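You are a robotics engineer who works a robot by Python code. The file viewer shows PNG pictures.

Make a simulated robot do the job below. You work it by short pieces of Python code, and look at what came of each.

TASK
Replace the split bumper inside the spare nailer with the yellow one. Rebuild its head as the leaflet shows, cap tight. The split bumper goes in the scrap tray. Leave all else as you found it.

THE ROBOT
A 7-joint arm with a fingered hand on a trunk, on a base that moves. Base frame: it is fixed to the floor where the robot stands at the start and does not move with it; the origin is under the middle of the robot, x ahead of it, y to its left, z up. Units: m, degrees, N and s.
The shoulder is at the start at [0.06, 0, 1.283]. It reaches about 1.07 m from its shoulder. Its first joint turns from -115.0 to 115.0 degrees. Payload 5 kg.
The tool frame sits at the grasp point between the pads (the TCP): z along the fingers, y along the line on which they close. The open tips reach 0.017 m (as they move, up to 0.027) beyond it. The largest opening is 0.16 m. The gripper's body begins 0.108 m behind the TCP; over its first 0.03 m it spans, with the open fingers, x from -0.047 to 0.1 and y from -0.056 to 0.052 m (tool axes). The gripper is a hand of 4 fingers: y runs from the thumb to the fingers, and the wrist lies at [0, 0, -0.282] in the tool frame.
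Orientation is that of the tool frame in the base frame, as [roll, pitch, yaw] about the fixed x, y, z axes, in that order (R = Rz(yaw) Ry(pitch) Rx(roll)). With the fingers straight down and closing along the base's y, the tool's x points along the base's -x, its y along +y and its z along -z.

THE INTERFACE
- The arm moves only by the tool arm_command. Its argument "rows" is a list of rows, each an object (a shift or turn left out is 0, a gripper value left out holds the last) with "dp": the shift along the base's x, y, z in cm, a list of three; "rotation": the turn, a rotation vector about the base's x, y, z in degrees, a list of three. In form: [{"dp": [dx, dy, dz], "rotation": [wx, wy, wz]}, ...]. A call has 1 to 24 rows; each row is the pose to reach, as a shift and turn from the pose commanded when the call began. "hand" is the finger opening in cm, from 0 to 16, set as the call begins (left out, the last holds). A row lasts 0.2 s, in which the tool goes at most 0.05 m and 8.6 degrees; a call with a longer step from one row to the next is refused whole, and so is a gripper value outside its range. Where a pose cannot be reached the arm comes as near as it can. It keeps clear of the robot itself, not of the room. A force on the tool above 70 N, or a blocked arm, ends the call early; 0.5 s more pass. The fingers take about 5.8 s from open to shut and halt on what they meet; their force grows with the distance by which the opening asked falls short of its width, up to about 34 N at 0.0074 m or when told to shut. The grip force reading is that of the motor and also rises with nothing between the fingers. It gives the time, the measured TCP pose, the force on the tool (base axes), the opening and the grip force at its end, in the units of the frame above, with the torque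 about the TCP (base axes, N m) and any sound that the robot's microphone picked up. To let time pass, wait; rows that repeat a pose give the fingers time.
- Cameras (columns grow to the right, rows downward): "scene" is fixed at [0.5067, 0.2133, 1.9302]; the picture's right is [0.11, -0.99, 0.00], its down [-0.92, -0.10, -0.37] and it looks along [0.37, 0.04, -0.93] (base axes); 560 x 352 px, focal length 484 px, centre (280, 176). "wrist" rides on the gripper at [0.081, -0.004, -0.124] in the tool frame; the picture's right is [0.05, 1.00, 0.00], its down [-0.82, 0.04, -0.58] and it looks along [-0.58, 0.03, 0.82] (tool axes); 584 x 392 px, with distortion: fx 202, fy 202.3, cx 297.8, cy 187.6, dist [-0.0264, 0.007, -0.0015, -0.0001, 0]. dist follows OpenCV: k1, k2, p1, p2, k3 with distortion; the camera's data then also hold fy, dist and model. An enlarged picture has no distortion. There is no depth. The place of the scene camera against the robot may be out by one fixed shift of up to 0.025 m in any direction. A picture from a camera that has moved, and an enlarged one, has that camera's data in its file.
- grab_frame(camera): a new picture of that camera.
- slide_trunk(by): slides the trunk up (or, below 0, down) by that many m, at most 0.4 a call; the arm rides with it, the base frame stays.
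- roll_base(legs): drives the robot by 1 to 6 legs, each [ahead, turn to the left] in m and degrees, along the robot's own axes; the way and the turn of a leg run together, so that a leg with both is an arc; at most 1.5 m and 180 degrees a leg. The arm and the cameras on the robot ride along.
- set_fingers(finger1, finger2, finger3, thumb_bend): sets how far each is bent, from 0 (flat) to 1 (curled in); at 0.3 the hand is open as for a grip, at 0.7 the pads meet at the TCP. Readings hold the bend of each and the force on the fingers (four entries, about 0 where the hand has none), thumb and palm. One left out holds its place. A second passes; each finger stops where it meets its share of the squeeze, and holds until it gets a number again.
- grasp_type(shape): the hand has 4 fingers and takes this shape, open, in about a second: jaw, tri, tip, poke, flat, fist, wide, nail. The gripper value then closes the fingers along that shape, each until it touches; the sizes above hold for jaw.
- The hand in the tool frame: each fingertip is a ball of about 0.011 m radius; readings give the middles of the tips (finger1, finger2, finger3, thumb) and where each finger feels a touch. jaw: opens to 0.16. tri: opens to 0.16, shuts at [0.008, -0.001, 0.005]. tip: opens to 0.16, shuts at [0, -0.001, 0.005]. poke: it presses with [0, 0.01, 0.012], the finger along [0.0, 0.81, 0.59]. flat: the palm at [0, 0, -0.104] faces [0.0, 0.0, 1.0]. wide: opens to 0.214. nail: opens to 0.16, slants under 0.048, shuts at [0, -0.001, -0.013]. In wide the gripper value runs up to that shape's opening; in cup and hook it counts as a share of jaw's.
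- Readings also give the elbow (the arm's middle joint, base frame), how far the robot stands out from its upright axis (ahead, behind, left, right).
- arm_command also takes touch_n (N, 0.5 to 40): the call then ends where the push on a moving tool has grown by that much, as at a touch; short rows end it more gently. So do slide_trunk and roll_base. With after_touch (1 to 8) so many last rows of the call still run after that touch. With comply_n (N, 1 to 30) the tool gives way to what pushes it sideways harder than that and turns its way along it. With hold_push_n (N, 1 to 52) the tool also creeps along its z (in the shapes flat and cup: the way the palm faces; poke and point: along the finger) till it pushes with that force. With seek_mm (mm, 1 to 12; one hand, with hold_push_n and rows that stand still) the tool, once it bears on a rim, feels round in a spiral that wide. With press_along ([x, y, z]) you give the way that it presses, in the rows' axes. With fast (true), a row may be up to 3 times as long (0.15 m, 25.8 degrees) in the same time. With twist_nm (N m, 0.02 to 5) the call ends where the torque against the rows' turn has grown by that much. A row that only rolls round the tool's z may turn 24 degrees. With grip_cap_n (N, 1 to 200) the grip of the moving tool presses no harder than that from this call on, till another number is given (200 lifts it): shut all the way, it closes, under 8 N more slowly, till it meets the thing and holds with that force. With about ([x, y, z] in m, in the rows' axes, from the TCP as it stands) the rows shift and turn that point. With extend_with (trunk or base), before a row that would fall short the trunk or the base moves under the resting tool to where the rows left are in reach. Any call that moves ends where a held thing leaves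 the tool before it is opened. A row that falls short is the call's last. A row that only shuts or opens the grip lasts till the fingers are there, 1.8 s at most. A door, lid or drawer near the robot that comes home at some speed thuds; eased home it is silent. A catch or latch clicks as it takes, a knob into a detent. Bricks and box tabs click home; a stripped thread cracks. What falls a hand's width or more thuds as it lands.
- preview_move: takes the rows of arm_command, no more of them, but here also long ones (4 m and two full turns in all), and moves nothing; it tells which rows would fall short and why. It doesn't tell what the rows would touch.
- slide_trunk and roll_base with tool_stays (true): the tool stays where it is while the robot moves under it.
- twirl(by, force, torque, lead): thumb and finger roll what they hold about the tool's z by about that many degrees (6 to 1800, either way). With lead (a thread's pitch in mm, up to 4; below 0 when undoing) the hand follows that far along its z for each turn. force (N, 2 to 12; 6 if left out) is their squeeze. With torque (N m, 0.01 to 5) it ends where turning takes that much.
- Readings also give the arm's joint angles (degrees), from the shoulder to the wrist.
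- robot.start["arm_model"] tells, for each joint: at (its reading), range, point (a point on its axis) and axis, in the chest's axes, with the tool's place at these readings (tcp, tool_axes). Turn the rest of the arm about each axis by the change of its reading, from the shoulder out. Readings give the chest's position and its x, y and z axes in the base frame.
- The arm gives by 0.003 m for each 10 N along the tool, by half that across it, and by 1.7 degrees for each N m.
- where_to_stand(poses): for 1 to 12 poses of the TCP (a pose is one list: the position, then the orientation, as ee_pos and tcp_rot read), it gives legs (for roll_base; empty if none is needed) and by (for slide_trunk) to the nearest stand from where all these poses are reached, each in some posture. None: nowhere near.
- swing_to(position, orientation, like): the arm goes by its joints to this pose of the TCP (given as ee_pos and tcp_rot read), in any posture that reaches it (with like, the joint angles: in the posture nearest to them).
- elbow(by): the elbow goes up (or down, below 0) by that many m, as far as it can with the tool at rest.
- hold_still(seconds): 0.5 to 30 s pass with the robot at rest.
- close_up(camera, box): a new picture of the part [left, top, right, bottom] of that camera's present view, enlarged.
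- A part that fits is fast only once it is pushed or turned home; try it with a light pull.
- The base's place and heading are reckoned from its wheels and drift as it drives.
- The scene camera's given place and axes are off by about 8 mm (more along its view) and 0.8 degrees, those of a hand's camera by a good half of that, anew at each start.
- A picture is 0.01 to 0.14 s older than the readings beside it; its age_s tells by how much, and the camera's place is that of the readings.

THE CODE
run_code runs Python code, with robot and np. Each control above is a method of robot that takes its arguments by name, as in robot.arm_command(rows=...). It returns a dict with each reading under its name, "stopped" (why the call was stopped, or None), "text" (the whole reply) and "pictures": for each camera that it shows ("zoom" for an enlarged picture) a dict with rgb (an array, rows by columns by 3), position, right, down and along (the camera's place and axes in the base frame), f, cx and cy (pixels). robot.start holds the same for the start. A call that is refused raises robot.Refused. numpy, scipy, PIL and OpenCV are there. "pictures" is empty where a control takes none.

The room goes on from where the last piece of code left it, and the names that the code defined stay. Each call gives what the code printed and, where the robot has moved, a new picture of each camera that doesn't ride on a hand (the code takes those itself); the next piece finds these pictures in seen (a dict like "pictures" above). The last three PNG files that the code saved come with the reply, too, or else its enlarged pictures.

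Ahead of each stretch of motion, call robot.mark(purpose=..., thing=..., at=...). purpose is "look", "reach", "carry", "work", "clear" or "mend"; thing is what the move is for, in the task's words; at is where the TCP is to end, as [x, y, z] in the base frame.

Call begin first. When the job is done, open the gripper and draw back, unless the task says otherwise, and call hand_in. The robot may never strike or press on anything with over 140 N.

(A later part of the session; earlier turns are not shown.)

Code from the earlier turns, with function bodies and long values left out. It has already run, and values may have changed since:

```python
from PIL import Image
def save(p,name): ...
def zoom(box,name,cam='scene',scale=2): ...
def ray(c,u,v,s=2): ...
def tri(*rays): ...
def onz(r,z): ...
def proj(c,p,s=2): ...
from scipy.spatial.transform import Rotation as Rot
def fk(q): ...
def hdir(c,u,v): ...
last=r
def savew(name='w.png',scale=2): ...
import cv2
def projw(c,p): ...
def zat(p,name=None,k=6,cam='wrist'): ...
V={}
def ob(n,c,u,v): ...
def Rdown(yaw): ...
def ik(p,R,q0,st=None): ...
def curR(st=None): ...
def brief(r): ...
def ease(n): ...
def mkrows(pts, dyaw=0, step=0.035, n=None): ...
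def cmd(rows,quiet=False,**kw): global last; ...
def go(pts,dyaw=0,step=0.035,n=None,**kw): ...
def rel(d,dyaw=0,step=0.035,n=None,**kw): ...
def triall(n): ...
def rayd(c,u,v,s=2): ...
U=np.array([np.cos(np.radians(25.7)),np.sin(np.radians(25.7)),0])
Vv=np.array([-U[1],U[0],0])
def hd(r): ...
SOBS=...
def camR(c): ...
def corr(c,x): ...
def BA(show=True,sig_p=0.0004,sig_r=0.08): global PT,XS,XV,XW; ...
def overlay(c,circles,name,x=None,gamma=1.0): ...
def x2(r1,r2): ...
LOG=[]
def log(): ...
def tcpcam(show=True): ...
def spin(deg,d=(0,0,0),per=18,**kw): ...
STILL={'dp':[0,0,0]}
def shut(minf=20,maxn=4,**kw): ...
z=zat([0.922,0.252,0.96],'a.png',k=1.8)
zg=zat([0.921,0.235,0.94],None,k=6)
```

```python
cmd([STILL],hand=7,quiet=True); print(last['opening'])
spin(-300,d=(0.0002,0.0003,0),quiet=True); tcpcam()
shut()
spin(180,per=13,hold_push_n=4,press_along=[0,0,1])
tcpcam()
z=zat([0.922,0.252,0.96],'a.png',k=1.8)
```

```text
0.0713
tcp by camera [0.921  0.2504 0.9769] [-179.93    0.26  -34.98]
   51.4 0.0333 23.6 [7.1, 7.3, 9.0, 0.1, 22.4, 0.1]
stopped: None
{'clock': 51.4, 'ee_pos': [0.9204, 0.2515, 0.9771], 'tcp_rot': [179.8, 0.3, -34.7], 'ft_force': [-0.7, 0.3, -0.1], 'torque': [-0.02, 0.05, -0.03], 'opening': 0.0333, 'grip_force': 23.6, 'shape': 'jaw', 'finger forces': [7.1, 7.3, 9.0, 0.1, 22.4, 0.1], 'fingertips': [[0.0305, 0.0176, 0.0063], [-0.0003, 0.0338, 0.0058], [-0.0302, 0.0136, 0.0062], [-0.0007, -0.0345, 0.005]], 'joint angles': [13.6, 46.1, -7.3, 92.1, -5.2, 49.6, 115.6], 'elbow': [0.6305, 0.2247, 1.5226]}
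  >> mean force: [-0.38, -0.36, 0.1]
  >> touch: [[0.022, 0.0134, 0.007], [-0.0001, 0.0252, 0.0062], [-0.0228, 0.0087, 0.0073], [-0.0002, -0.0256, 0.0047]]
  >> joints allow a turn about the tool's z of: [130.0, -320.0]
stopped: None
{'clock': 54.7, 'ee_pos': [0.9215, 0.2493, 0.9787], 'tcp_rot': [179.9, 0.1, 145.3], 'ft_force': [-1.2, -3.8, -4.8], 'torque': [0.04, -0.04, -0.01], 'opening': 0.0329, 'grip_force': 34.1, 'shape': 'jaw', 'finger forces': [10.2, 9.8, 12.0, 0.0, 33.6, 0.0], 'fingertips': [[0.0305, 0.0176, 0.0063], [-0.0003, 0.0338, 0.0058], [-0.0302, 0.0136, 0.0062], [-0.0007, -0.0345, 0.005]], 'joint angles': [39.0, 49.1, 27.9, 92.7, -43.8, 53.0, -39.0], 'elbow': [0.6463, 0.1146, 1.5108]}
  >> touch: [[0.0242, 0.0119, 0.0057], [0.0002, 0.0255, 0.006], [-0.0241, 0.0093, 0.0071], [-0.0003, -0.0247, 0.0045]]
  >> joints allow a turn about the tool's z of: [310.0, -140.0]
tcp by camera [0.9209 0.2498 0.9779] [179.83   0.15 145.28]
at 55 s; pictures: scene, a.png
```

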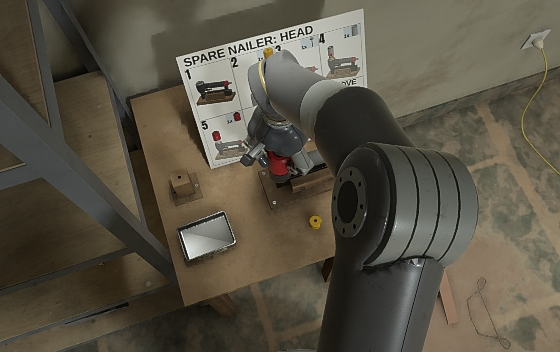

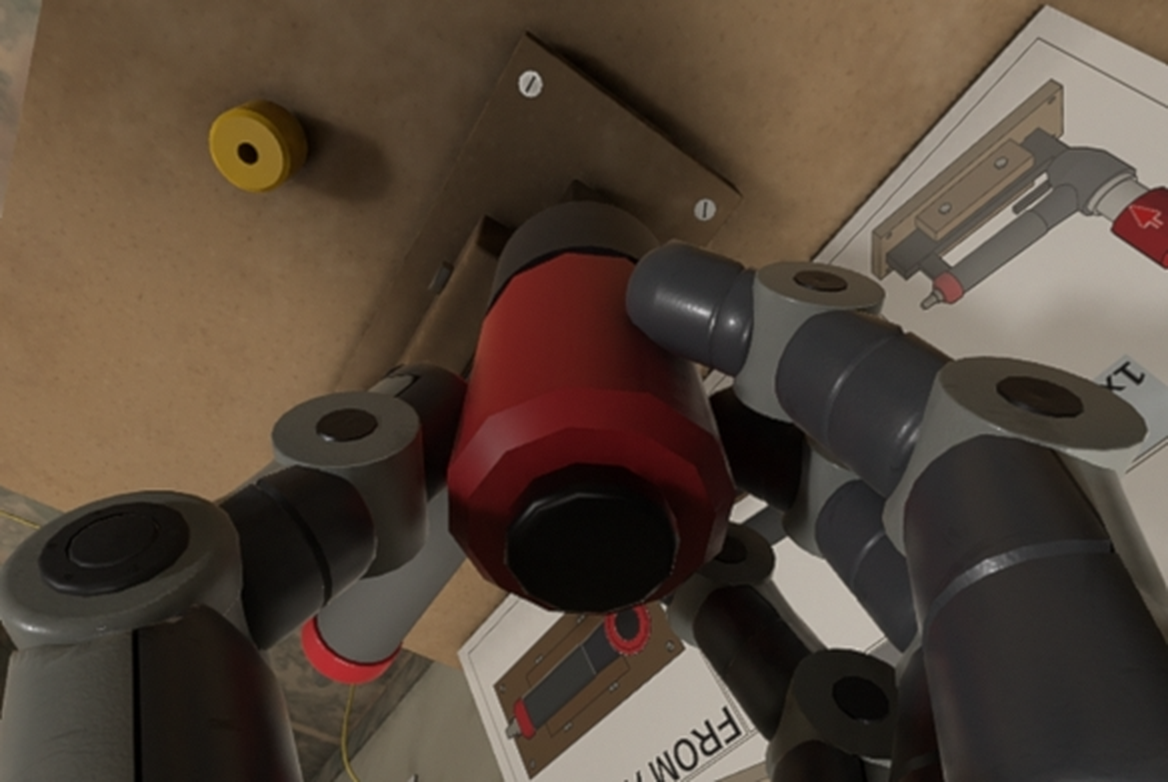

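```python
ob('s1',z,530.5,84); ob('s2',z,705,209.5); ob('bump',z,247.5,153)
spin(120,per=13,hold_push_n=4,press_along=[0,0,1])
tcpcam()
z=zat([0.922,0.252,0.96],'a.png',k=1.8)
zg=zat([0.921,0.235,0.94],None,k=6)
overlay(zg,[],'b.png',gamma=0.55)
```

```text
stopped: None
{'clock': 57.1, 'ee_pos': [0.9207, 0.251, 0.9789], 'tcp_rot': [179.7, 0.2, -94.8], 'ft_force': [2.5, -0.3, -2.1], 'torque': [0.01, 0.04, -0.06], 'opening': 0.0329, 'grip_force': 34.4, 'shape': 'jaw', 'finger forces': [10.7, 10.4, 12.1, 0.1, 32.6, 0.1], 'fingertips': [[0.0305, 0.0176, 0.0063], [-0.0003, 0.0338, 0.0058], [-0.0302, 0.0136, 0.0062], [-0.0007, -0.0345, 0.005]], 'joint angles': [49.1, 55.2, 43.7, 92.1, -62.1, 61.0, -151.5], 'elbow': [0.6556, 0.059, 1.4845]}
  >> touch: [[0.0243, 0.0131, 0.0072], [0.0002, 0.0261, 0.0054], [-0.0246, 0.009, 0.0074], [0.0001, -0.025, 0.0038]]
  >> joints allow a turn about the tool's z of: [360.0, -20.0]
tcp by camera [0.9211 0.2506 0.9785] [179.74   0.25 -94.71]
at 57 s; pictures: scene, a.png, b.png
```

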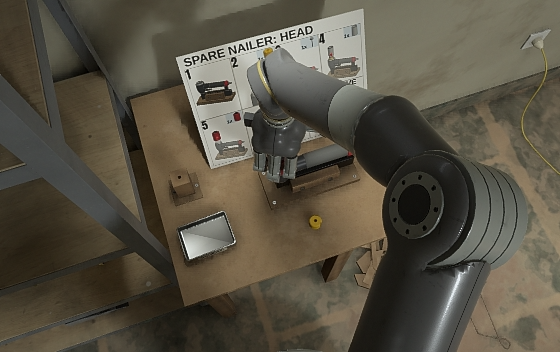

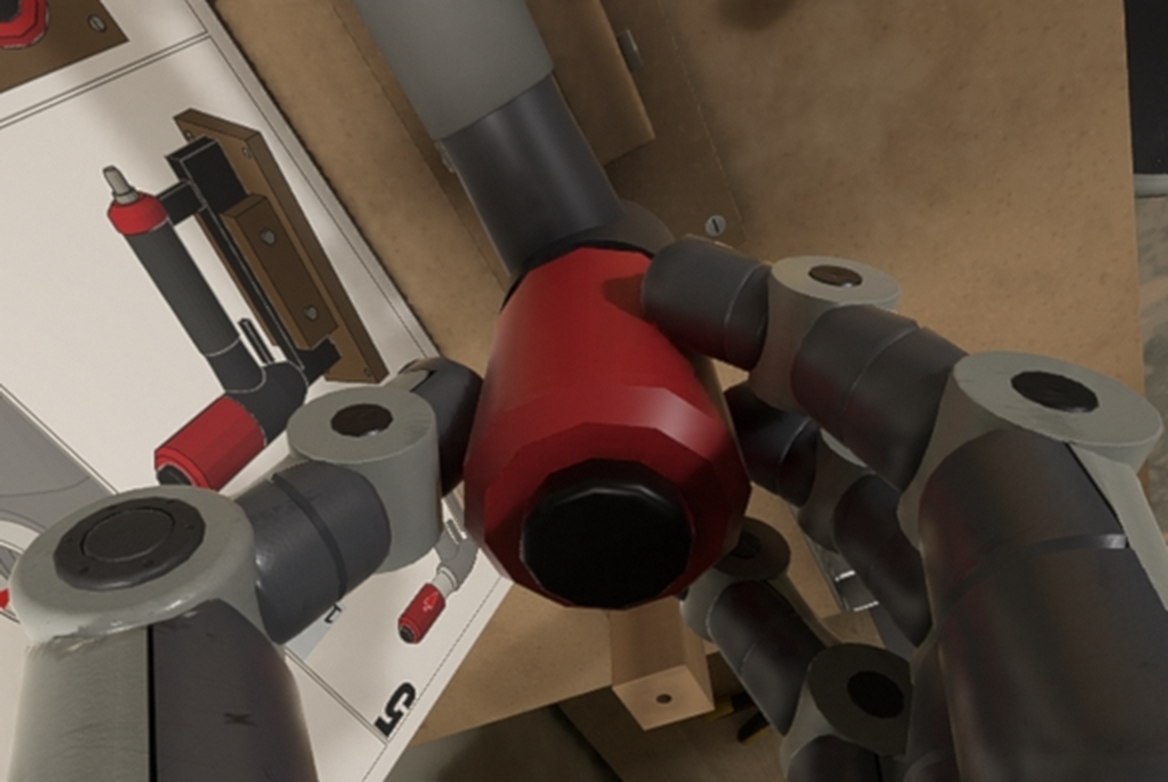

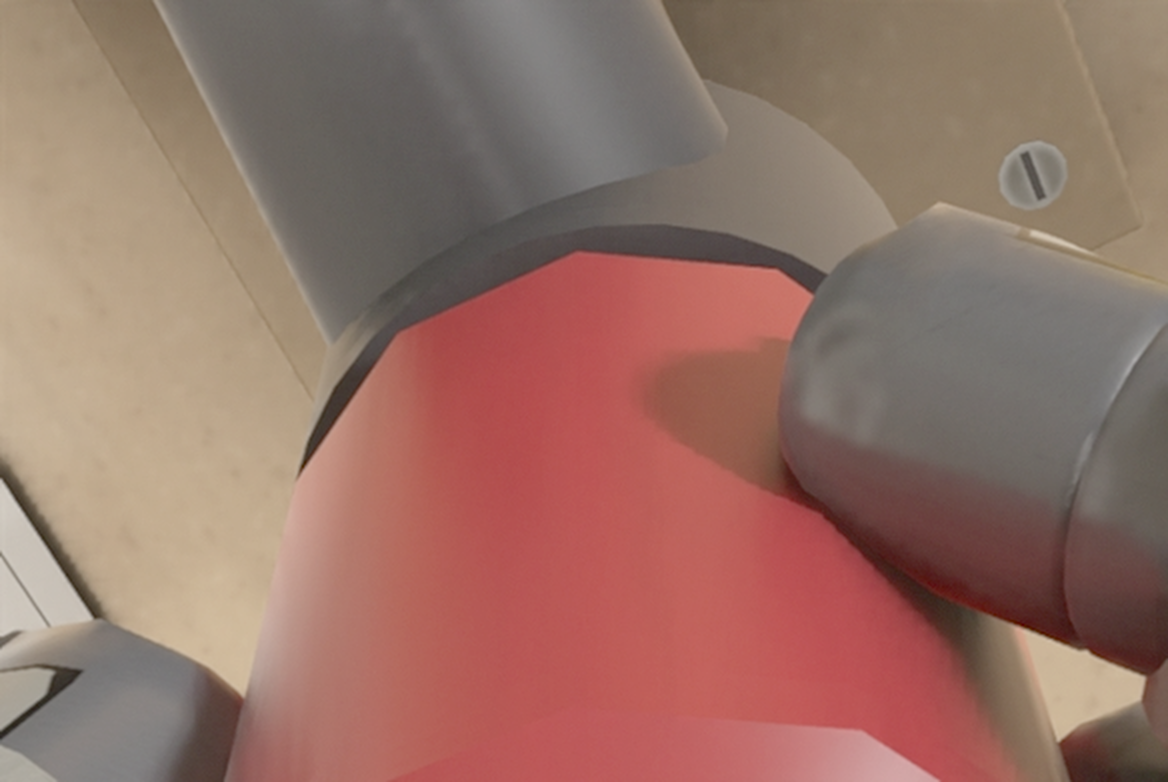

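```python
ob('s1',z,715,225); ob('hole',z,663.5,698.5)
cmd([STILL],hand=7,quiet=True); print(last['opening'])
spin(-300,d=(0.0,0.0,0),quiet=True); tcpcam()
shut()
spin(150,per=13,hold_push_n=4,press_along=[0,0,1])
p,_=tcpcam()
if p[2]<0.984:
    spin(150,per=13,hold_push_n=4,press_along=[0,0,1]); tcpcam()
z=zat([0.922,0.252,0.96],'a.png',k=1.8)
zg=zat([0.921,0.235,0.94],None,k=6)
overlay(zg,[],'b.png',gamma=0.55)
```

```text
0.0712
tcp by camera [0.9201 0.2509 0.9803] [179.85   0.01 -34.81]
   66.7 0.0328 23.8 [7.8, 6.7, 9.8, 0.1, 22.6, 0.0]
stopped: None
{'clock': 66.7, 'ee_pos': [0.9221, 0.2515, 0.9788], 'tcp_rot': [179.5, 0.0, -34.8], 'ft_force': [-1.5, -0.1, -0.7], 'torque': [-0.06, 0.04, -0.02], 'opening': 0.0328, 'grip_force': 23.8, 'shape': 'jaw', 'finger forces': [7.8, 6.7, 9.8, 0.1, 22.6, 0.0], 'fingertips': [[0.0301, 0.017, 0.0064], [-0.0002, 0.0352, 0.0059], [-0.0302, 0.0127, 0.0074], [0.0006, -0.0342, 0.0037]], 'joint angles': [8.0, 46.5, -14.8, 92.1, 1.9, 50.8, 110.3], 'elbow': [0.6236, 0.2509, 1.5216]}
  >> mean force: [-0.59, -0.12, 0.24]
  >> touch: [[0.0238, 0.0125, 0.0061], [0.0001, 0.0263, 0.0066], [-0.0234, 0.0098, 0.0069], [-0.0008, -0.025, 0.0046]]
  >> joints allow a turn about the tool's z of: [130.0, -320.0]
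stopped: None
{'clock': 69.6, 'ee_pos': [0.919, 0.2485, 0.9796], 'tcp_rot': [179.8, 0.1, 115.3], 'ft_force': [-3.3, -4.6, -3.3], 'torque': [0.1, -0.11, -0.05], 'opening': 0.0328, 'grip_force': 34.3, 'shape': 'jaw', 'finger forces': [9.7, 8.9, 12.3, 0.1, 33.1, 0.1], 'fingertips': [[0.0301, 0.017, 0.0064], [-0.0001, 0.0337, 0.0067], [-0.0302, 0.0127, 0.0074], [0.0006, -0.0342, 0.0037]], 'joint angles': [31.6, 46.5, 17.4, 92.8, -31.8, 50.4, -15.8], 'elbow': [0.6386, 0.1472, 1.5216]}
  >> touch: [[0.0241, 0.011, 0.0061], [0.0011, 0.0261, 0.0056], [-0.0232, 0.0095, 0.0068], [-0.0014, -0.0251, 0.0043]]
  >> joints allow a turn about the tool's z of: [280.0, -170.0]
tcp by camera [0.9209 0.2508 0.9802] [179.73   0.11 115.25]
stopped: None
{'clock': 72.5, 'ee_pos': [0.9208, 0.2511, 0.985], 'tcp_rot': [-179.8, 0.0, -94.6], 'ft_force': [-0.2, 0.6, -1.9], 'torque': [-0.03, 0.03, -0.04], 'opening': 0.0328, 'grip_force': 23.9, 'shape': 'jaw', 'finger forces': [11.4, 10.8, 12.9, 0.0, 32.2, 0.0], 'fingertips': [[0.0301, 0.017, 0.0064], [-0.0001, 0.0337, 0.0067], [-0.0302, 0.0127, 0.0074], [0.0006, -0.0342, 0.0037]], 'joint angles': [47.5, 53.1, 41.2, 92.5, -58.7, 59.6, -152.7], 'elbow': [0.6509, 0.0694, 1.4919]}
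  >> touch: [[0.0245, 0.0137, 0.0056], [0.0002, 0.0266, 0.0057], [-0.0235, 0.0088, 0.0063], [-0.0007, -0.0247, 0.0043]]
  >> joints allow a turn about the tool's z of: [360.0, -20.0]
tcp by camera [0.9224 0.2512 0.9843] [-179.82    0.02  -94.56]
at 73 s; pictures: scene, a.png, b.png
```

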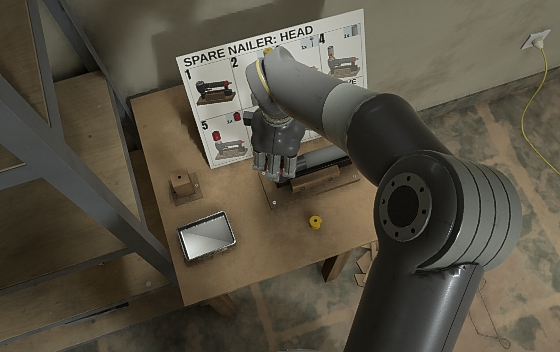

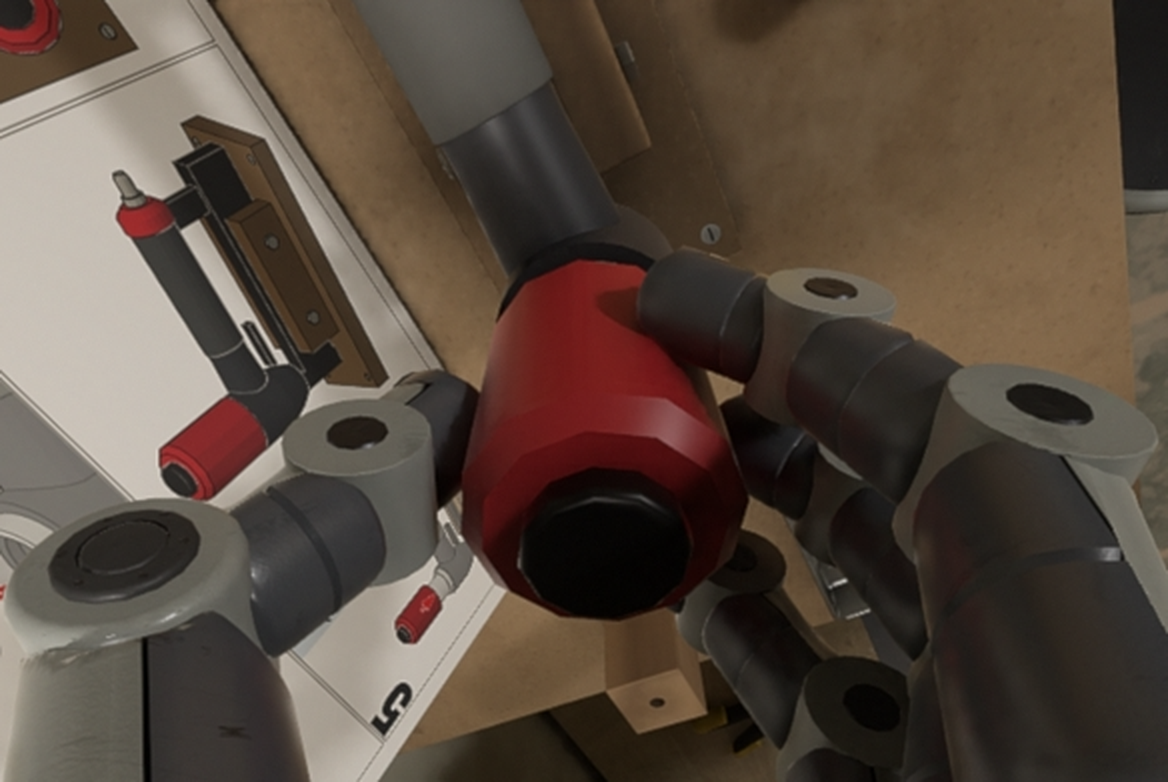

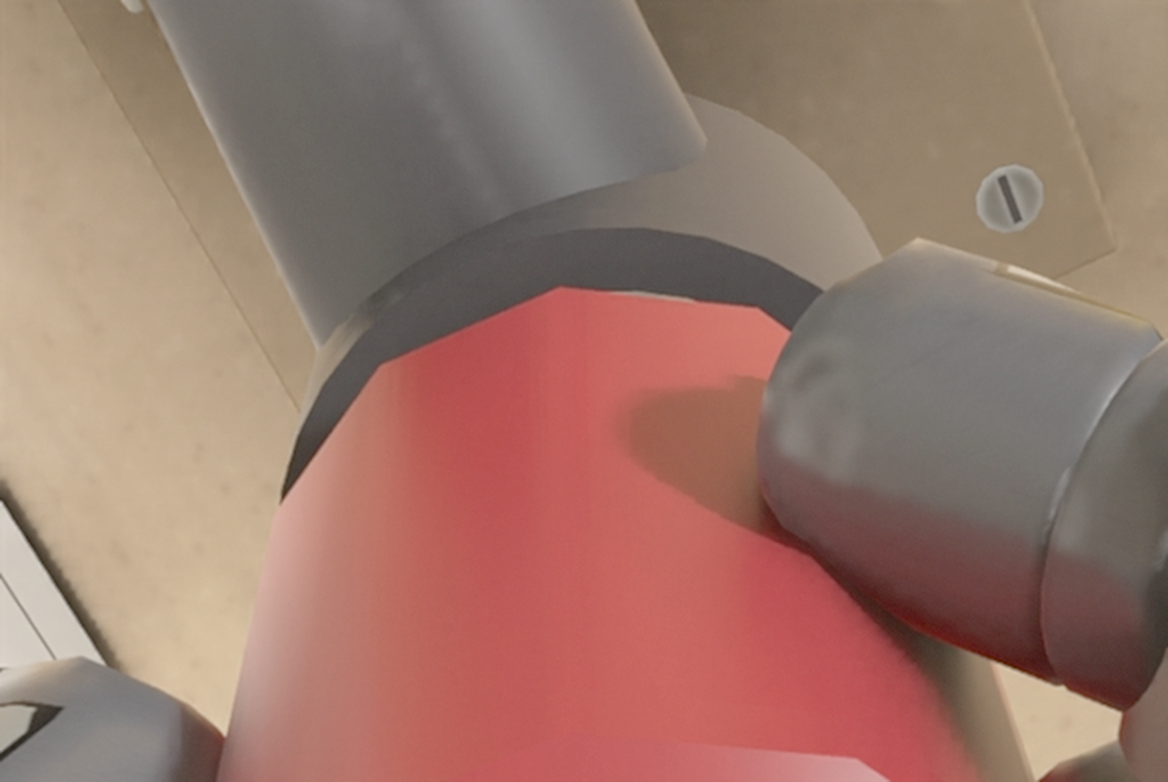

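```python
ob('s1',z,710.5,234); ob('hole',z,657.5,702.5)
def UV(u,v,z=0): return U*u+Vv*v+np.array([0,0,z])
CAPP=UV(0.80,-0.36,0.838); print(CAPP)
robot.mark(purpose='carry',thing='cap',at=[float(x) for x in CAPP])
rel([-0.0005,-0.0003,0.078],step=0.012)
tcpcam()
z=zat([0.922,0.252,0.98],'a.png',k=2.5)
```

```text
[0.877  0.0225 0.838 ]
stopped: None
{'clock': 75.4, 'ee_pos': [0.9207, 0.2516, 1.063], 'tcp_rot': [179.8, 0.0, -94.6], 'ft_force': [-0.4, -0.5, -0.6], 'torque': [0.02, -0.01, -0.03], 'opening': 0.0332, 'grip_force': 34.1, 'shape': 'jaw', 'finger forces': [11.7, 10.6, 12.4, 0.0, 31.4, 0.0], 'fingertips': [[0.0301, 0.017, 0.0064], [-0.0005, 0.0346, 0.0052], [-0.0302, 0.0127, 0.0074], [0.0002, -0.0343, 0.0022]], 'joint angles': [49.3, 46.4, 44.2, 91.5, -55.1, 67.7, -159.0], 'elbow': [0.6206, 0.069, 1.5293]}
  >> touch: [[0.0233, 0.0127, 0.0059], [0.0, 0.0264, 0.0058], [-0.0245, 0.0094, 0.0079], [-0.0005, -0.0241, 0.004]]
  >> joints allow a turn about the tool's z of: [360.0, -20.0]
tcp by camera [0.9199 0.2522 1.0627] [179.79  -0.03 -94.78]
at 75 s; pictures: scene, a.png
```

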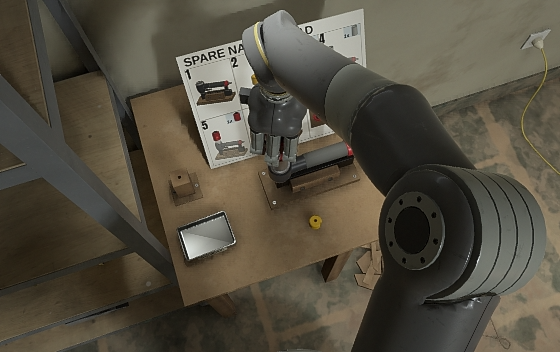

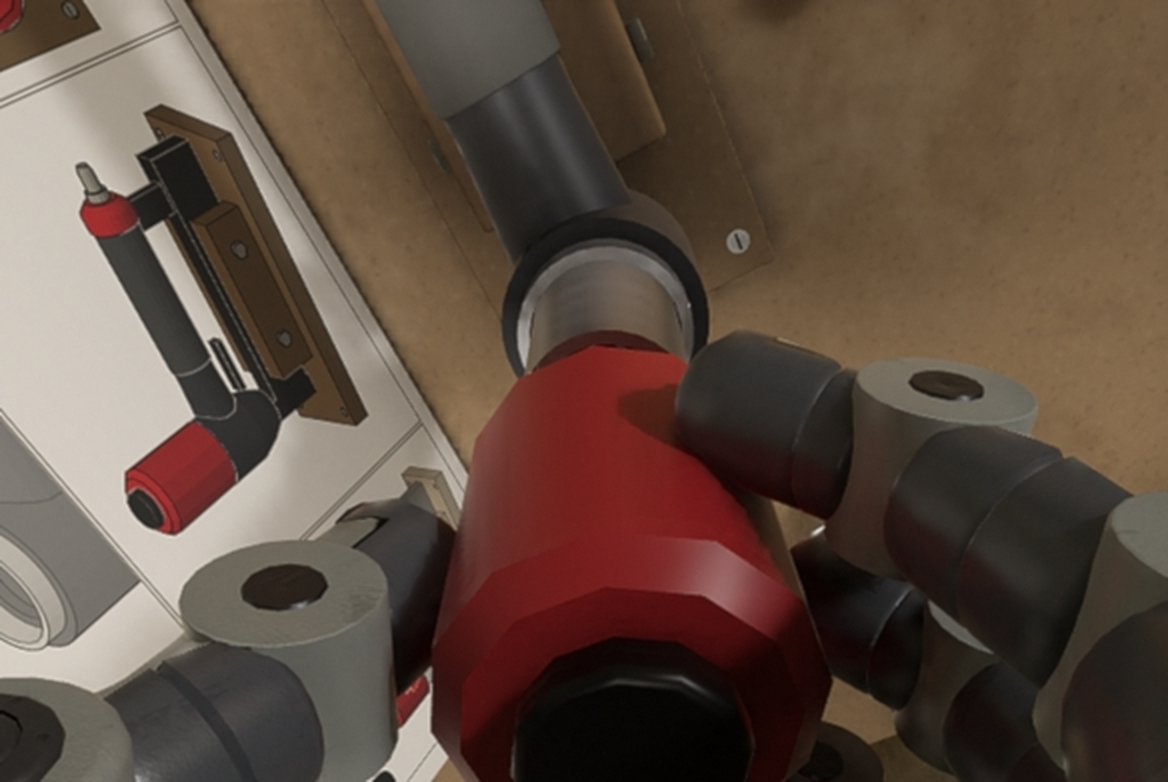

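```python
ob('s1',z,738,241); V['capref']=z
go([[0.902,0.175,1.058],[CAPP[0],CAPP[1]+0.005,0.92],[CAPP[0],CAPP[1],0.852]],dyaw=-22)
rel([0,0,-0.024],n=8,touch_n=3)
CAPSET=(tcpcam()[0]+np.array(last['ee_pos']))/2; CAPYAW=last['tcp_rot'][2]
W=savew('a.png')
z=zat([0.921,0.251,0.98],'b.png',k=6,cam='scene')
```

```text
stopped: None
{'clock': 78.5, 'ee_pos': [0.8775, 0.0229, 0.8541], 'tcp_rot': [179.9, 0.3, -116.7], 'ft_force': [0.9, -0.6, -0.7], 'torque': [-0.03, 0.01, 0.0], 'opening': 0.0332, 'grip_force': 34.5, 'shape': 'jaw', 'finger forces': [11.8, 10.7, 12.5, 0.0, 31.6, 0.0], 'fingertips': [[0.0301, 0.017, 0.0064], [-0.0005, 0.0346, 0.0052], [-0.0302, 0.0127, 0.0074], [0.0, -0.0333, 0.003]], 'joint angles': [64.8, 61.6, 30.2, 96.2, -59.1, 41.9, -142.9], 'elbow': [0.6314, -0.0445, 1.4382]}
  >> touch: [[0.0236, 0.0126, 0.0058], [-0.0003, 0.0261, 0.0049], [-0.0239, 0.011, 0.0065], [-0.0009, -0.0241, 0.0038]]
  >> joints allow a turn about the tool's z of: [360.0, -30.0]
stopped: stopped in row 6: the force on the tool changed by as much as was asked; the commanded pose now lies on the row's line, as far along as the tool got
{'clock': 80.2, 'ee_pos': [0.8768, 0.0217, 0.8384], 'tcp_rot': [-180.0, 0.3, -116.7], 'ft_force': [1.0, 0.2, 0.1], 'torque': [-0.02, -0.01, 0.03], 'opening': 0.0333, 'grip_force': 34.3, 'shape': 'jaw', 'finger forces': [12.0, 11.0, 13.0, 0.0, 33.0, 0.0], 'fingertips': [[0.0301, 0.017, 0.0064], [-0.0004, 0.0345, 0.0048], [-0.0302, 0.0127, 0.0074], [-0.0003, -0.0336, 0.0027]], 'joint angles': [64.2, 63.2, 29.3, 95.5, -59.5, 40.6, -142.1], 'elbow': [0.6375, -0.0422, 1.4282]}
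  >> touch: [[0.0241, 0.0129, 0.0054], [0.0006, 0.0272, 0.0056], [-0.0245, 0.0101, 0.0074], [-0.0005, -0.0246, 0.0035]]
  >> joints allow a turn about the tool's z of: [360.0, -30.0]
  >> stopped in row 6: the force on the tool changed by as much as was asked; the commanded pose now lies on the row's line, as far along as the tool got
tcp by camera [0.8759 0.0219 0.8391] [ 179.89    0.2  -116.6 ]
at 80 s; pictures: scene, a.png, b.png
```

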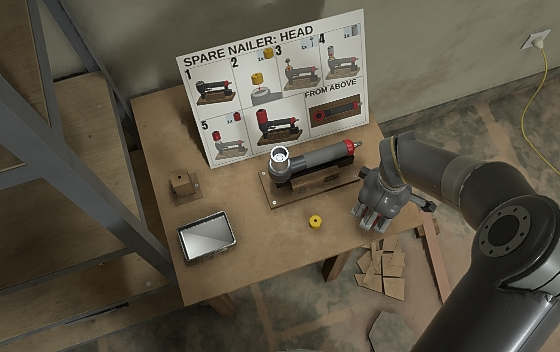

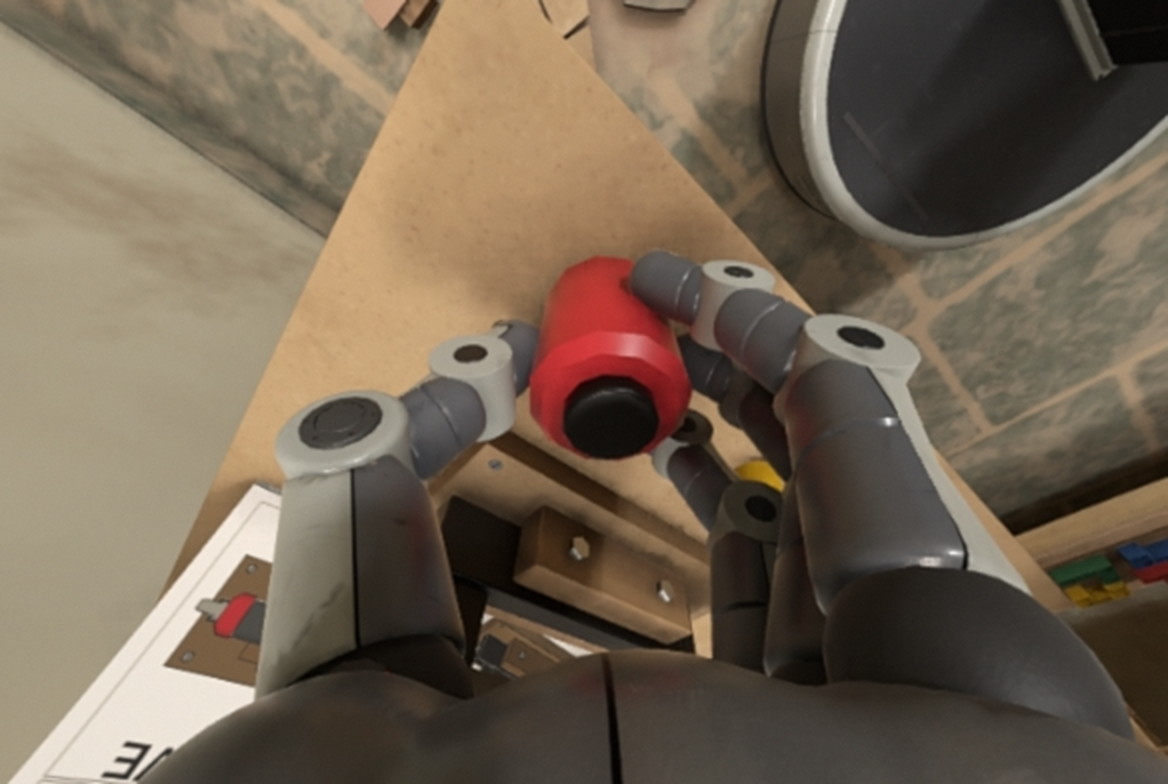

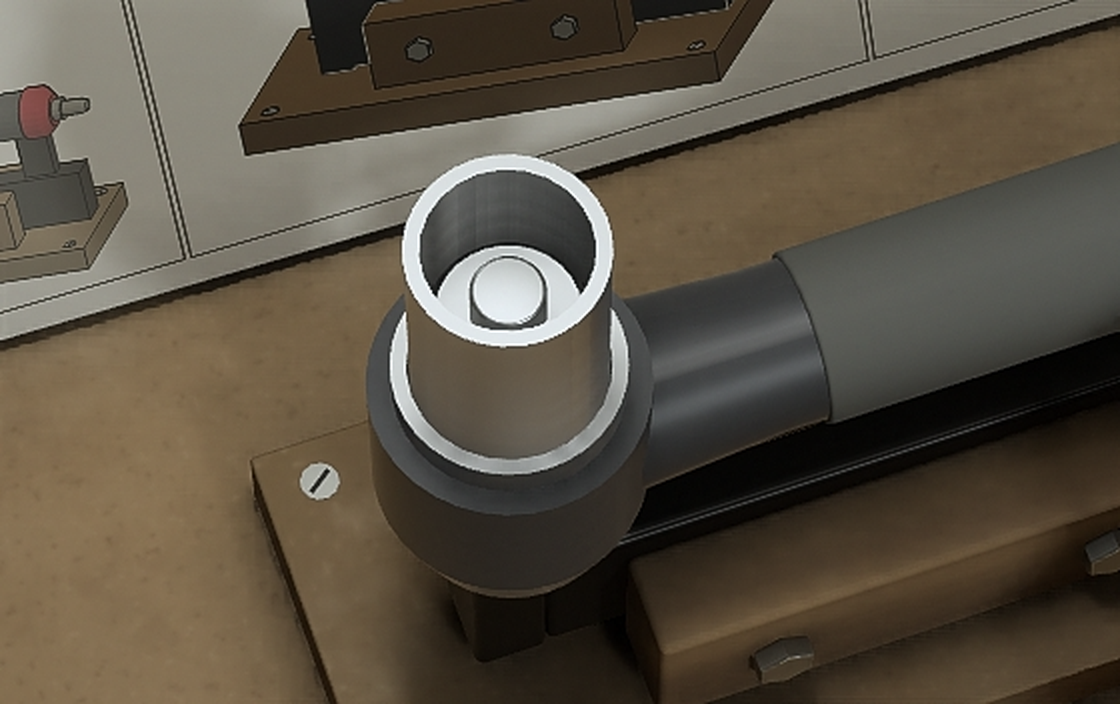

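```python
V['ssl']=z; SOBS.append(('s2',z,320,481))
BA(sig_p=0.0007,sig_r=0.08)
AX=PT['cap'][:2].copy()
def onaxis(c,u,v,x,ax=None):
    ax=AX if ax is None else ax
    return tri(ray(corr(c,x),u,v),(np.array([*ax,0.]),np.array([0,0,1.])))
def width(c,x,p,px): cc=corr(c,x); return px/2/cc['f']*((np.array(p)-cc['position'])@cc['along'])
for n,uv,w in [('sleeve top',(508,250.5),212),('sleeve in',(508,250.5),177),('knob',(508,290),76),('neck',(509.5,365),240),('shoulder',(510,386),287)]:
    p,e=onaxis(z,*uv,XS); print(n,p,e,width(z,XS,p,w))
robot.mark(purpose='clear',thing='cap',at=[0.877,0.022,0.92])
last=robot.grasp_type(shape='tip'); brief(last)
z=zat([0.876,0.022,0.85],'a.png',k=1.8); V['capset']=z
```

```text
cost 22.132092551488867 dof 92
wrist [-0.0022  0.0005 -0.0017] [ 0.0791 -0.2408 -0.143 ] [0.0005 0.0023 0.0032] [0.1085 0.1636 0.2248]
scene [0.0105 0.0152 0.0176] [ 0.2018 -0.0694  0.5543]
bump [0.8365 0.1586 0.825 ] [0.0006 0.0005 0.0041]
cap [0.9208 0.2505 1.01  ] [0.0003 0.0003 0.004 ]
hole [0.8915 0.4796 0.8797] [0.0012 0.0009 0.0041]
s1 [0.8728 0.2589 0.8188] [0.0003 0.0003 0.0041]
s2 [0.9454 0.2928 0.8189] [0.0004 0.0004 0.0041]
s3 [0.96   0.072  0.8189] [0.0009 0.0006 0.0041]
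sb [0.9033 0.4541 0.8045] [0.0011 0.0008 0.0042]
[]
sleeve top [0.9208 0.2505 0.9933] [0.0, 0.0] 0.03705284922922737
sleeve in [0.9208 0.2505 0.9933] [0.0, 0.0] 0.03093563355459078
knob [0.9208 0.2505 0.9766] [0.0, 0.0] 0.013486776406889596
neck [0.9208 0.2505 0.9435] [0.0, 0.0] 0.04386733787911777
shoulder [0.9208 0.2505 0.9338] [0.0001, 0.0001] 0.052902363792014136
stopped: None
{'clock': 81.2, 'ee_pos': [0.8765, 0.0217, 0.8385], 'tcp_rot': [179.9, 0.3, -116.7], 'ft_force': [-0.1, -0.5, -0.2], 'torque': [0.01, 0.03, 0.01], 'opening': 0.1595, 'grip_force': 0.0, 'shape': 'tip', 'finger forces': [0.0, 0.0, 0.0, 0.1, 0.0, 0.1], 'fingertips': [[0.0299, 0.1172, -0.0092], [-0.0004, 0.0879, 0.0069], [-0.0298, 0.1206, -0.0102], [0.0007, -0.0878, 0.0061]], 'joint angles': [64.3, 63.1, 29.3, 95.5, -59.5, 40.6, -142.1], 'elbow': [0.6375, -0.0422, 1.4282]}
at 81 s; pictures: scene, a.png
```

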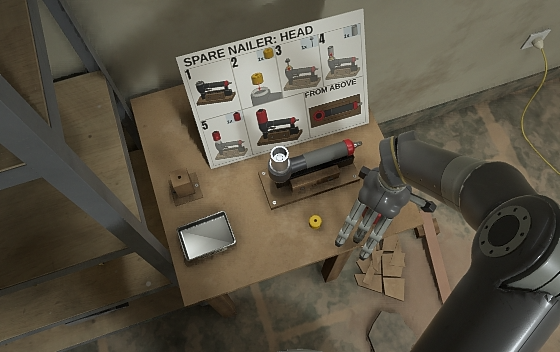

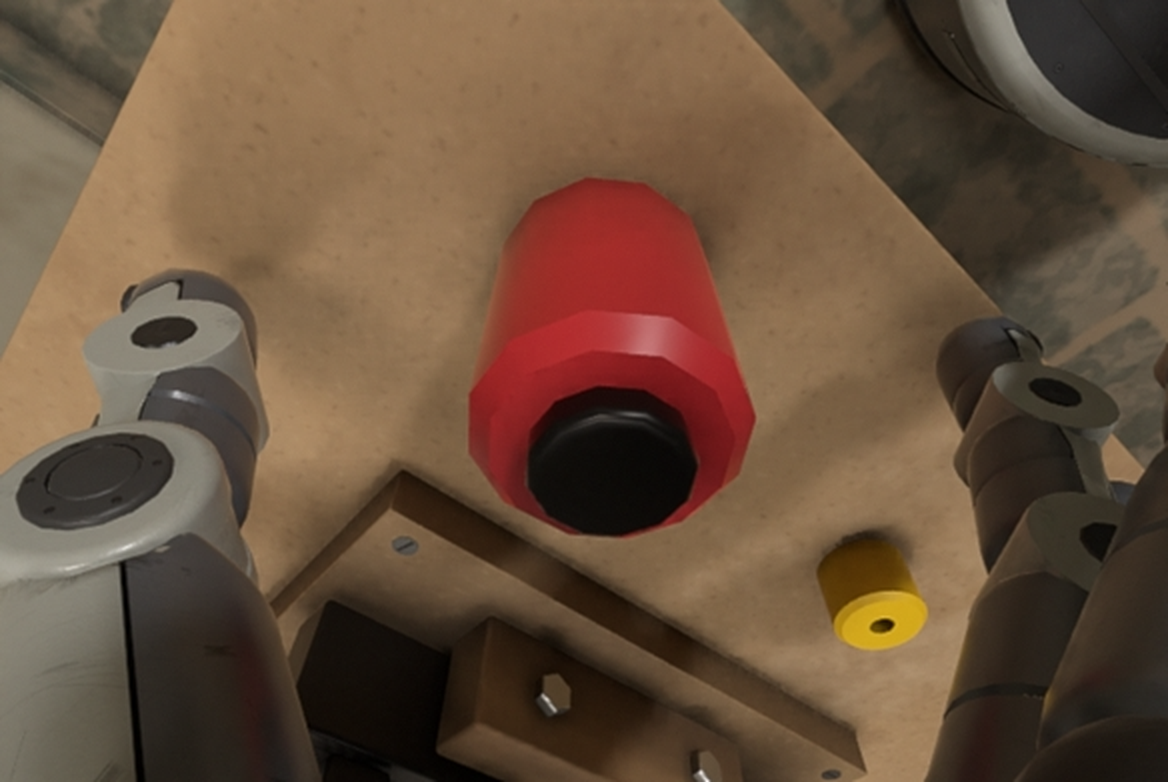

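```python
ob('s3',z,405,545.5); ob('bump',z,882,625.5); ob('s1',z,831,774.5)
robot.mark(purpose='reach',thing='sleeve (cylinder)',at=[float(AX[0]),float(AX[1]),0.982])
go([[0.876,0.022,0.93],[0.895,0.12,1.035],[AX[0],AX[1],1.04],[AX[0],AX[1],0.982]],dyaw=22,hand=5.5,n=19)
tcpcam()
z=zat([*AX,0.97],'a.png',k=2.2)
```

```text
stopped: None
{'clock': 85.5, 'ee_pos': [0.9202, 0.2512, 0.9834], 'tcp_rot': [179.9, 0.1, -94.6], 'ft_force': [0.1, 0.9, 0.0], 'torque': [0.02, 0.03, -0.02], 'opening': 0.0555, 'grip_force': 0.0, 'shape': 'tip', 'finger forces': [0.0, 0.0, 0.0, 0.1, 0.1, 0.0], 'fingertips': [[0.0303, 0.1256, -0.0145], [0.0004, 0.0375, 0.0053], [-0.0301, 0.1258, -0.0151], [-0.0005, -0.0398, 0.0037]], 'joint angles': [47.3, 53.2, 40.8, 92.4, -58.2, 59.3, -152.9], 'elbow': [0.652, 0.0705, 1.4925]}
  >> joints allow a turn about the tool's z of: [360.0, -20.0]
tcp by camera [0.9207 0.2508 0.9828] [180.     0.16 -94.69]
at 85 s; pictures: scene, a.png
```

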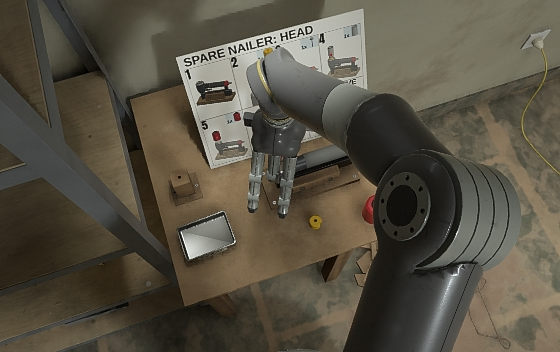

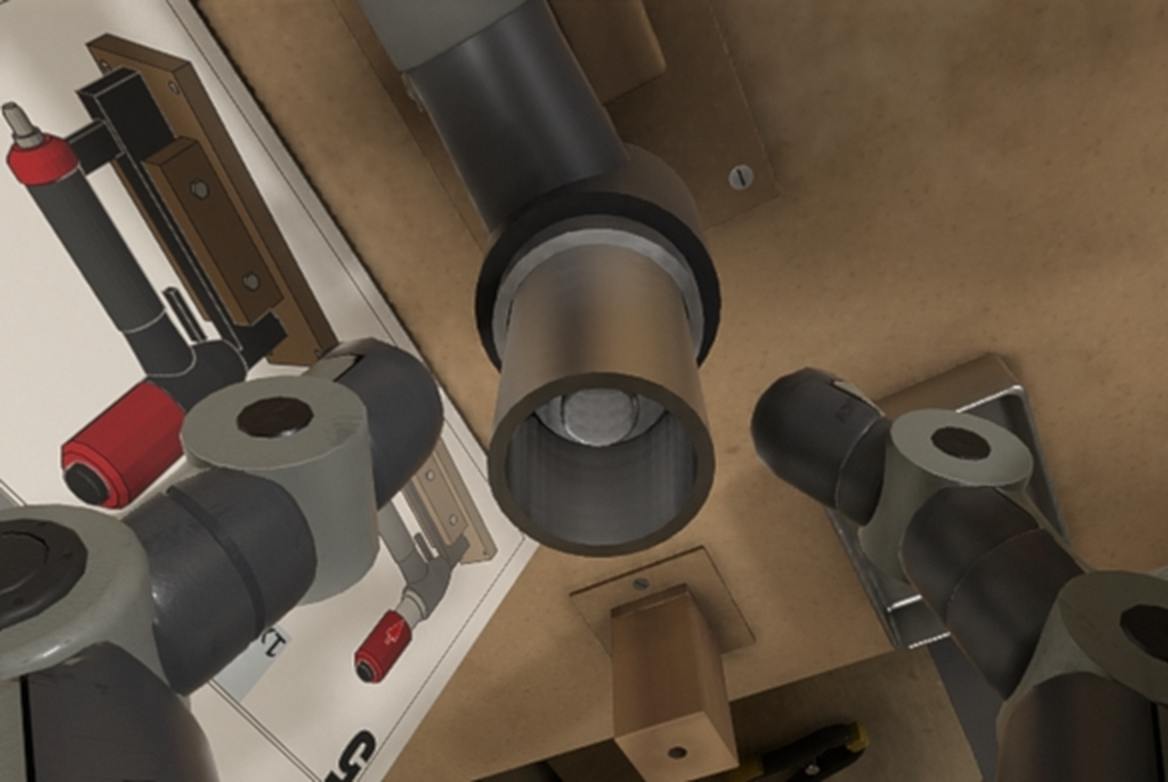

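```python
ob('s1',z,741,177); ob('sb',z,641,584); ob('hole',z,677.5,752.5); V['sl0']=z
BA(sig_p=0.0007,sig_r=0.08)
def toolcam(c):
    # the same picture, with the camera given in the tool frame
    t=np.mean([l[0] for l in LOG],0); Rc=Rot.from_matrix([l[1] for l in LOG]).mean().as_matrix()
    d=dict(c); d['position']=t; d['right'],d['down'],d['along']=Rc.T; return d
tc=corr(toolcam(z),XW); print(toolcam(z)['position'],tc['position'])
def balls(c,tips,name,extra=[],gamma=0.6):
    tc=corr(toolcam(c),XW)
    im=cv2.resize((255*(np.asarray(c['rgb'])/255.)**gamma).astype(np.uint8),None,fx=2,fy=2,interpolation=cv2.INTER_LANCZOS4)
    def dot(p,col): u,v=proj(tc,p); cv2.circle(im,(int(round(u*8)),int(round(v*8))),10,col,-1,cv2.LINE_AA,3)
    for t in tips:
        t=np.array(t); d=t-tc['position']; d/=np.linalg.norm(d); a=np.cross(d,[0,0,1]); a/=np.linalg.norm(a); b=np.cross(d,a)
        for th in np.linspace(0,2*np.pi,36,endpoint=False): dot(t+0.011*(a*np.cos(th)+b*np.sin(th)),(0,255,0))
    for p,r in extra:
        for th in np.linspace(0,2*np.pi,36,endpoint=False): dot(np.array(p)+r*np.array([np.cos(th),np.sin(th),0]),(255,0,255))
    Image.fromarray(im).save(name)
z4=zat([*AX,0.975],None,k=3.2)
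balls(z4,[[0,0.0375,0.0056],[0,-0.0398,0.004]],'a.png',[([0,0,0.983-0.9935],0.0185),([0,0,0.983-0.944],0.022)])
print(onz(ray(tc,602,468),0.983-0.9935), onaxis(z,602,468,XW))
```

```text
cost 22.90238363625662 dof 104
wrist [-0.002   0.0005 -0.0017] [ 0.0774 -0.301  -0.053 ] [0.0005 0.0023 0.0032] [0.095  0.114  0.1453]
scene [0.0099 0.015  0.0179] [ 0.1975 -0.0398  0.654 ]
bump [0.8364 0.1588 0.8253] [0.0004 0.0004 0.004 ]
cap [0.9208 0.2505 1.0102] [0.0003 0.0003 0.0039]
hole [0.8919 0.4795 0.8799] [0.0008 0.0007 0.004 ]
s1 [0.8728 0.259  0.8192] [0.0003 0.0003 0.004 ]
s2 [0.9455 0.2927 0.8192] [0.0003 0.0003 0.004 ]
s3 [0.9596 0.072  0.8192] [0.0006 0.0005 0.004 ]
sb [0.9037 0.4541 0.8047] [0.0008 0.0007 0.0041]
[]
[ 0.0812 -0.0045 -0.1251] [ 0.0816 -0.0066 -0.1267]
[-0.0007  0.     -0.0105] (array([0.9208, 0.2505, 0.9946]), [0.0, 0.0])
at 85 s; pictures: a.png
```

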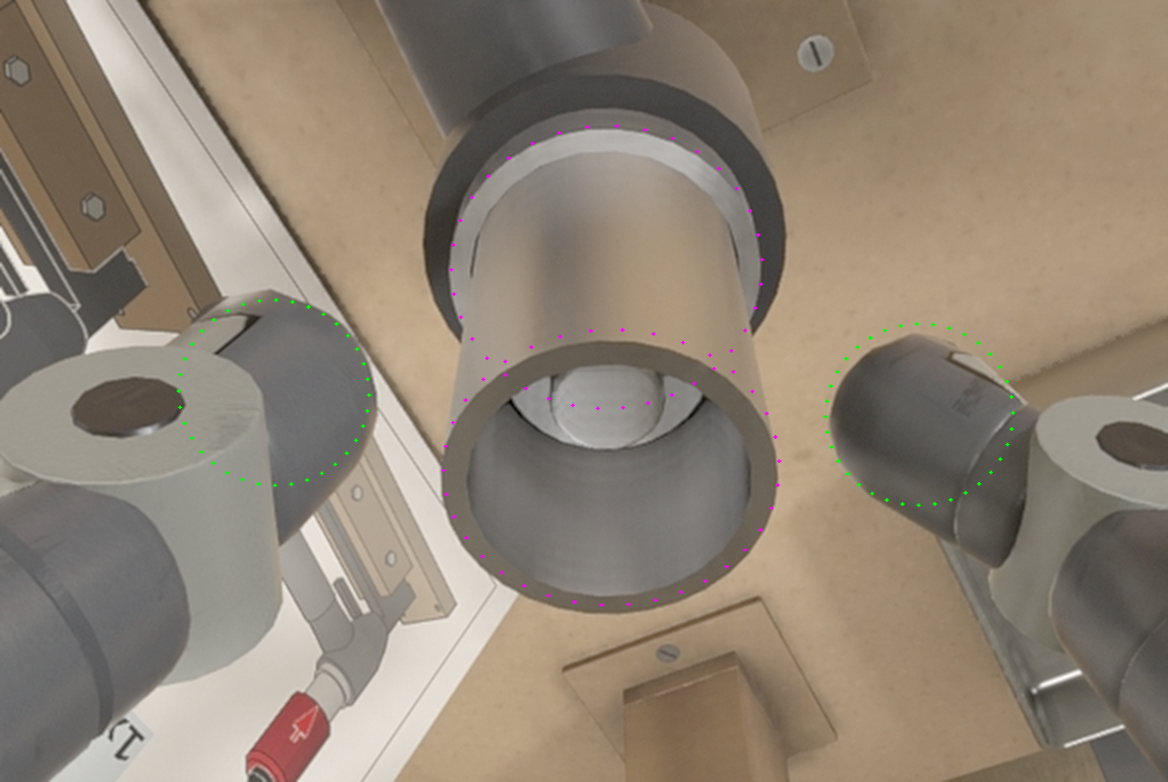

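```python
shut(minf=8,grip_cap_n=14)
SLG=(tcpcam()[0]+np.array(last['ee_pos']))/2
def zbox(box,name=None,gamma=0.7):
    z=robot.close_up(camera='wrist',box=box)['pictures']['zoom']
    if name: overlay(z,[],name,gamma=gamma)
    return z
B3=[206,112,400,242]
V['sl_grip']=zbox(B3,'a.png')
SLP=UV(0.80,-0.11,0.85)
robot.mark(purpose='carry',thing='sleeve (cylinder)',at=[float(x) for x in SLP])
rel([0,0,0.062],n=12,touch_n=8)
tcpcam()
V['sl_up']=zbox(B3,'b.png')
z=zat([*AX,0.98],'c.png',k=6,cam='scene')
```

```text
87.3 0.0321 13.7 [0.0, 12.4, 0.0, 0.0, 12.4, 0.0]
stopped: None
{'clock': 87.3, 'ee_pos': [0.9205, 0.2516, 0.9829], 'tcp_rot': [179.9, 0.1, -94.6], 'ft_force': [-0.8, -0.4, 0.2], 'torque': [-0.03, -0.01, -0.02], 'opening': 0.0321, 'grip_force': 13.7, 'shape': 'tip', 'finger forces': [0.0, 12.4, 0.0, 0.0, 12.4, 0.0], 'fingertips': [[0.0298, 0.111, -0.0034], [0.0, 0.026, 0.0059], [-0.0293, 0.1111, -0.0038], [-0.0004, -0.0293, 0.0041]], 'joint angles': [47.3, 53.2, 40.7, 92.5, -58.2, 59.2, -152.8], 'elbow': [0.652, 0.0705, 1.4925]}
  >> mean force: [0.09, 0.03, -0.02]
  >> touch: [-, [0.0007, 0.0187, 0.006], -, [0.001, -0.0191, 0.0041]]
  >> joints allow a turn about the tool's z of: [360.0, -20.0]
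tcp by camera [0.9209 0.2512 0.9824] [-180.      0.15  -94.7 ]
stopped: None
{'clock': 90.4, 'ee_pos': [0.9201, 0.2499, 1.0448], 'tcp_rot': [-179.8, 0.1, -94.7], 'ft_force': [-0.7, -0.7, -0.1], 'torque': [-0.01, 0.0, 0.01], 'opening': 0.0321, 'grip_force': 13.6, 'shape': 'tip', 'finger forces': [0.1, 12.5, 0.0, 0.1, 12.4, 0.0], 'fingertips': [[0.0297, 0.0937, 0.0052], [0.0, 0.026, 0.0059], [-0.03, 0.0945, 0.0032], [-0.0002, -0.0277, 0.0048]], 'joint angles': [48.9, 47.7, 43.3, 92.1, -55.5, 65.2, -157.5], 'elbow': [0.6276, 0.0702, 1.5211]}
  >> touch: [-, [0.0012, 0.0177, 0.0061], -, [0.0013, -0.0197, 0.0041]]
  >> joints allow a turn about the tool's z of: [360.0, -20.0]
tcp by camera [0.9211 0.2511 1.0442] [-179.92    0.12  -94.7 ]
at 90 s; pictures: scene, a.png, b.png, c.png
```

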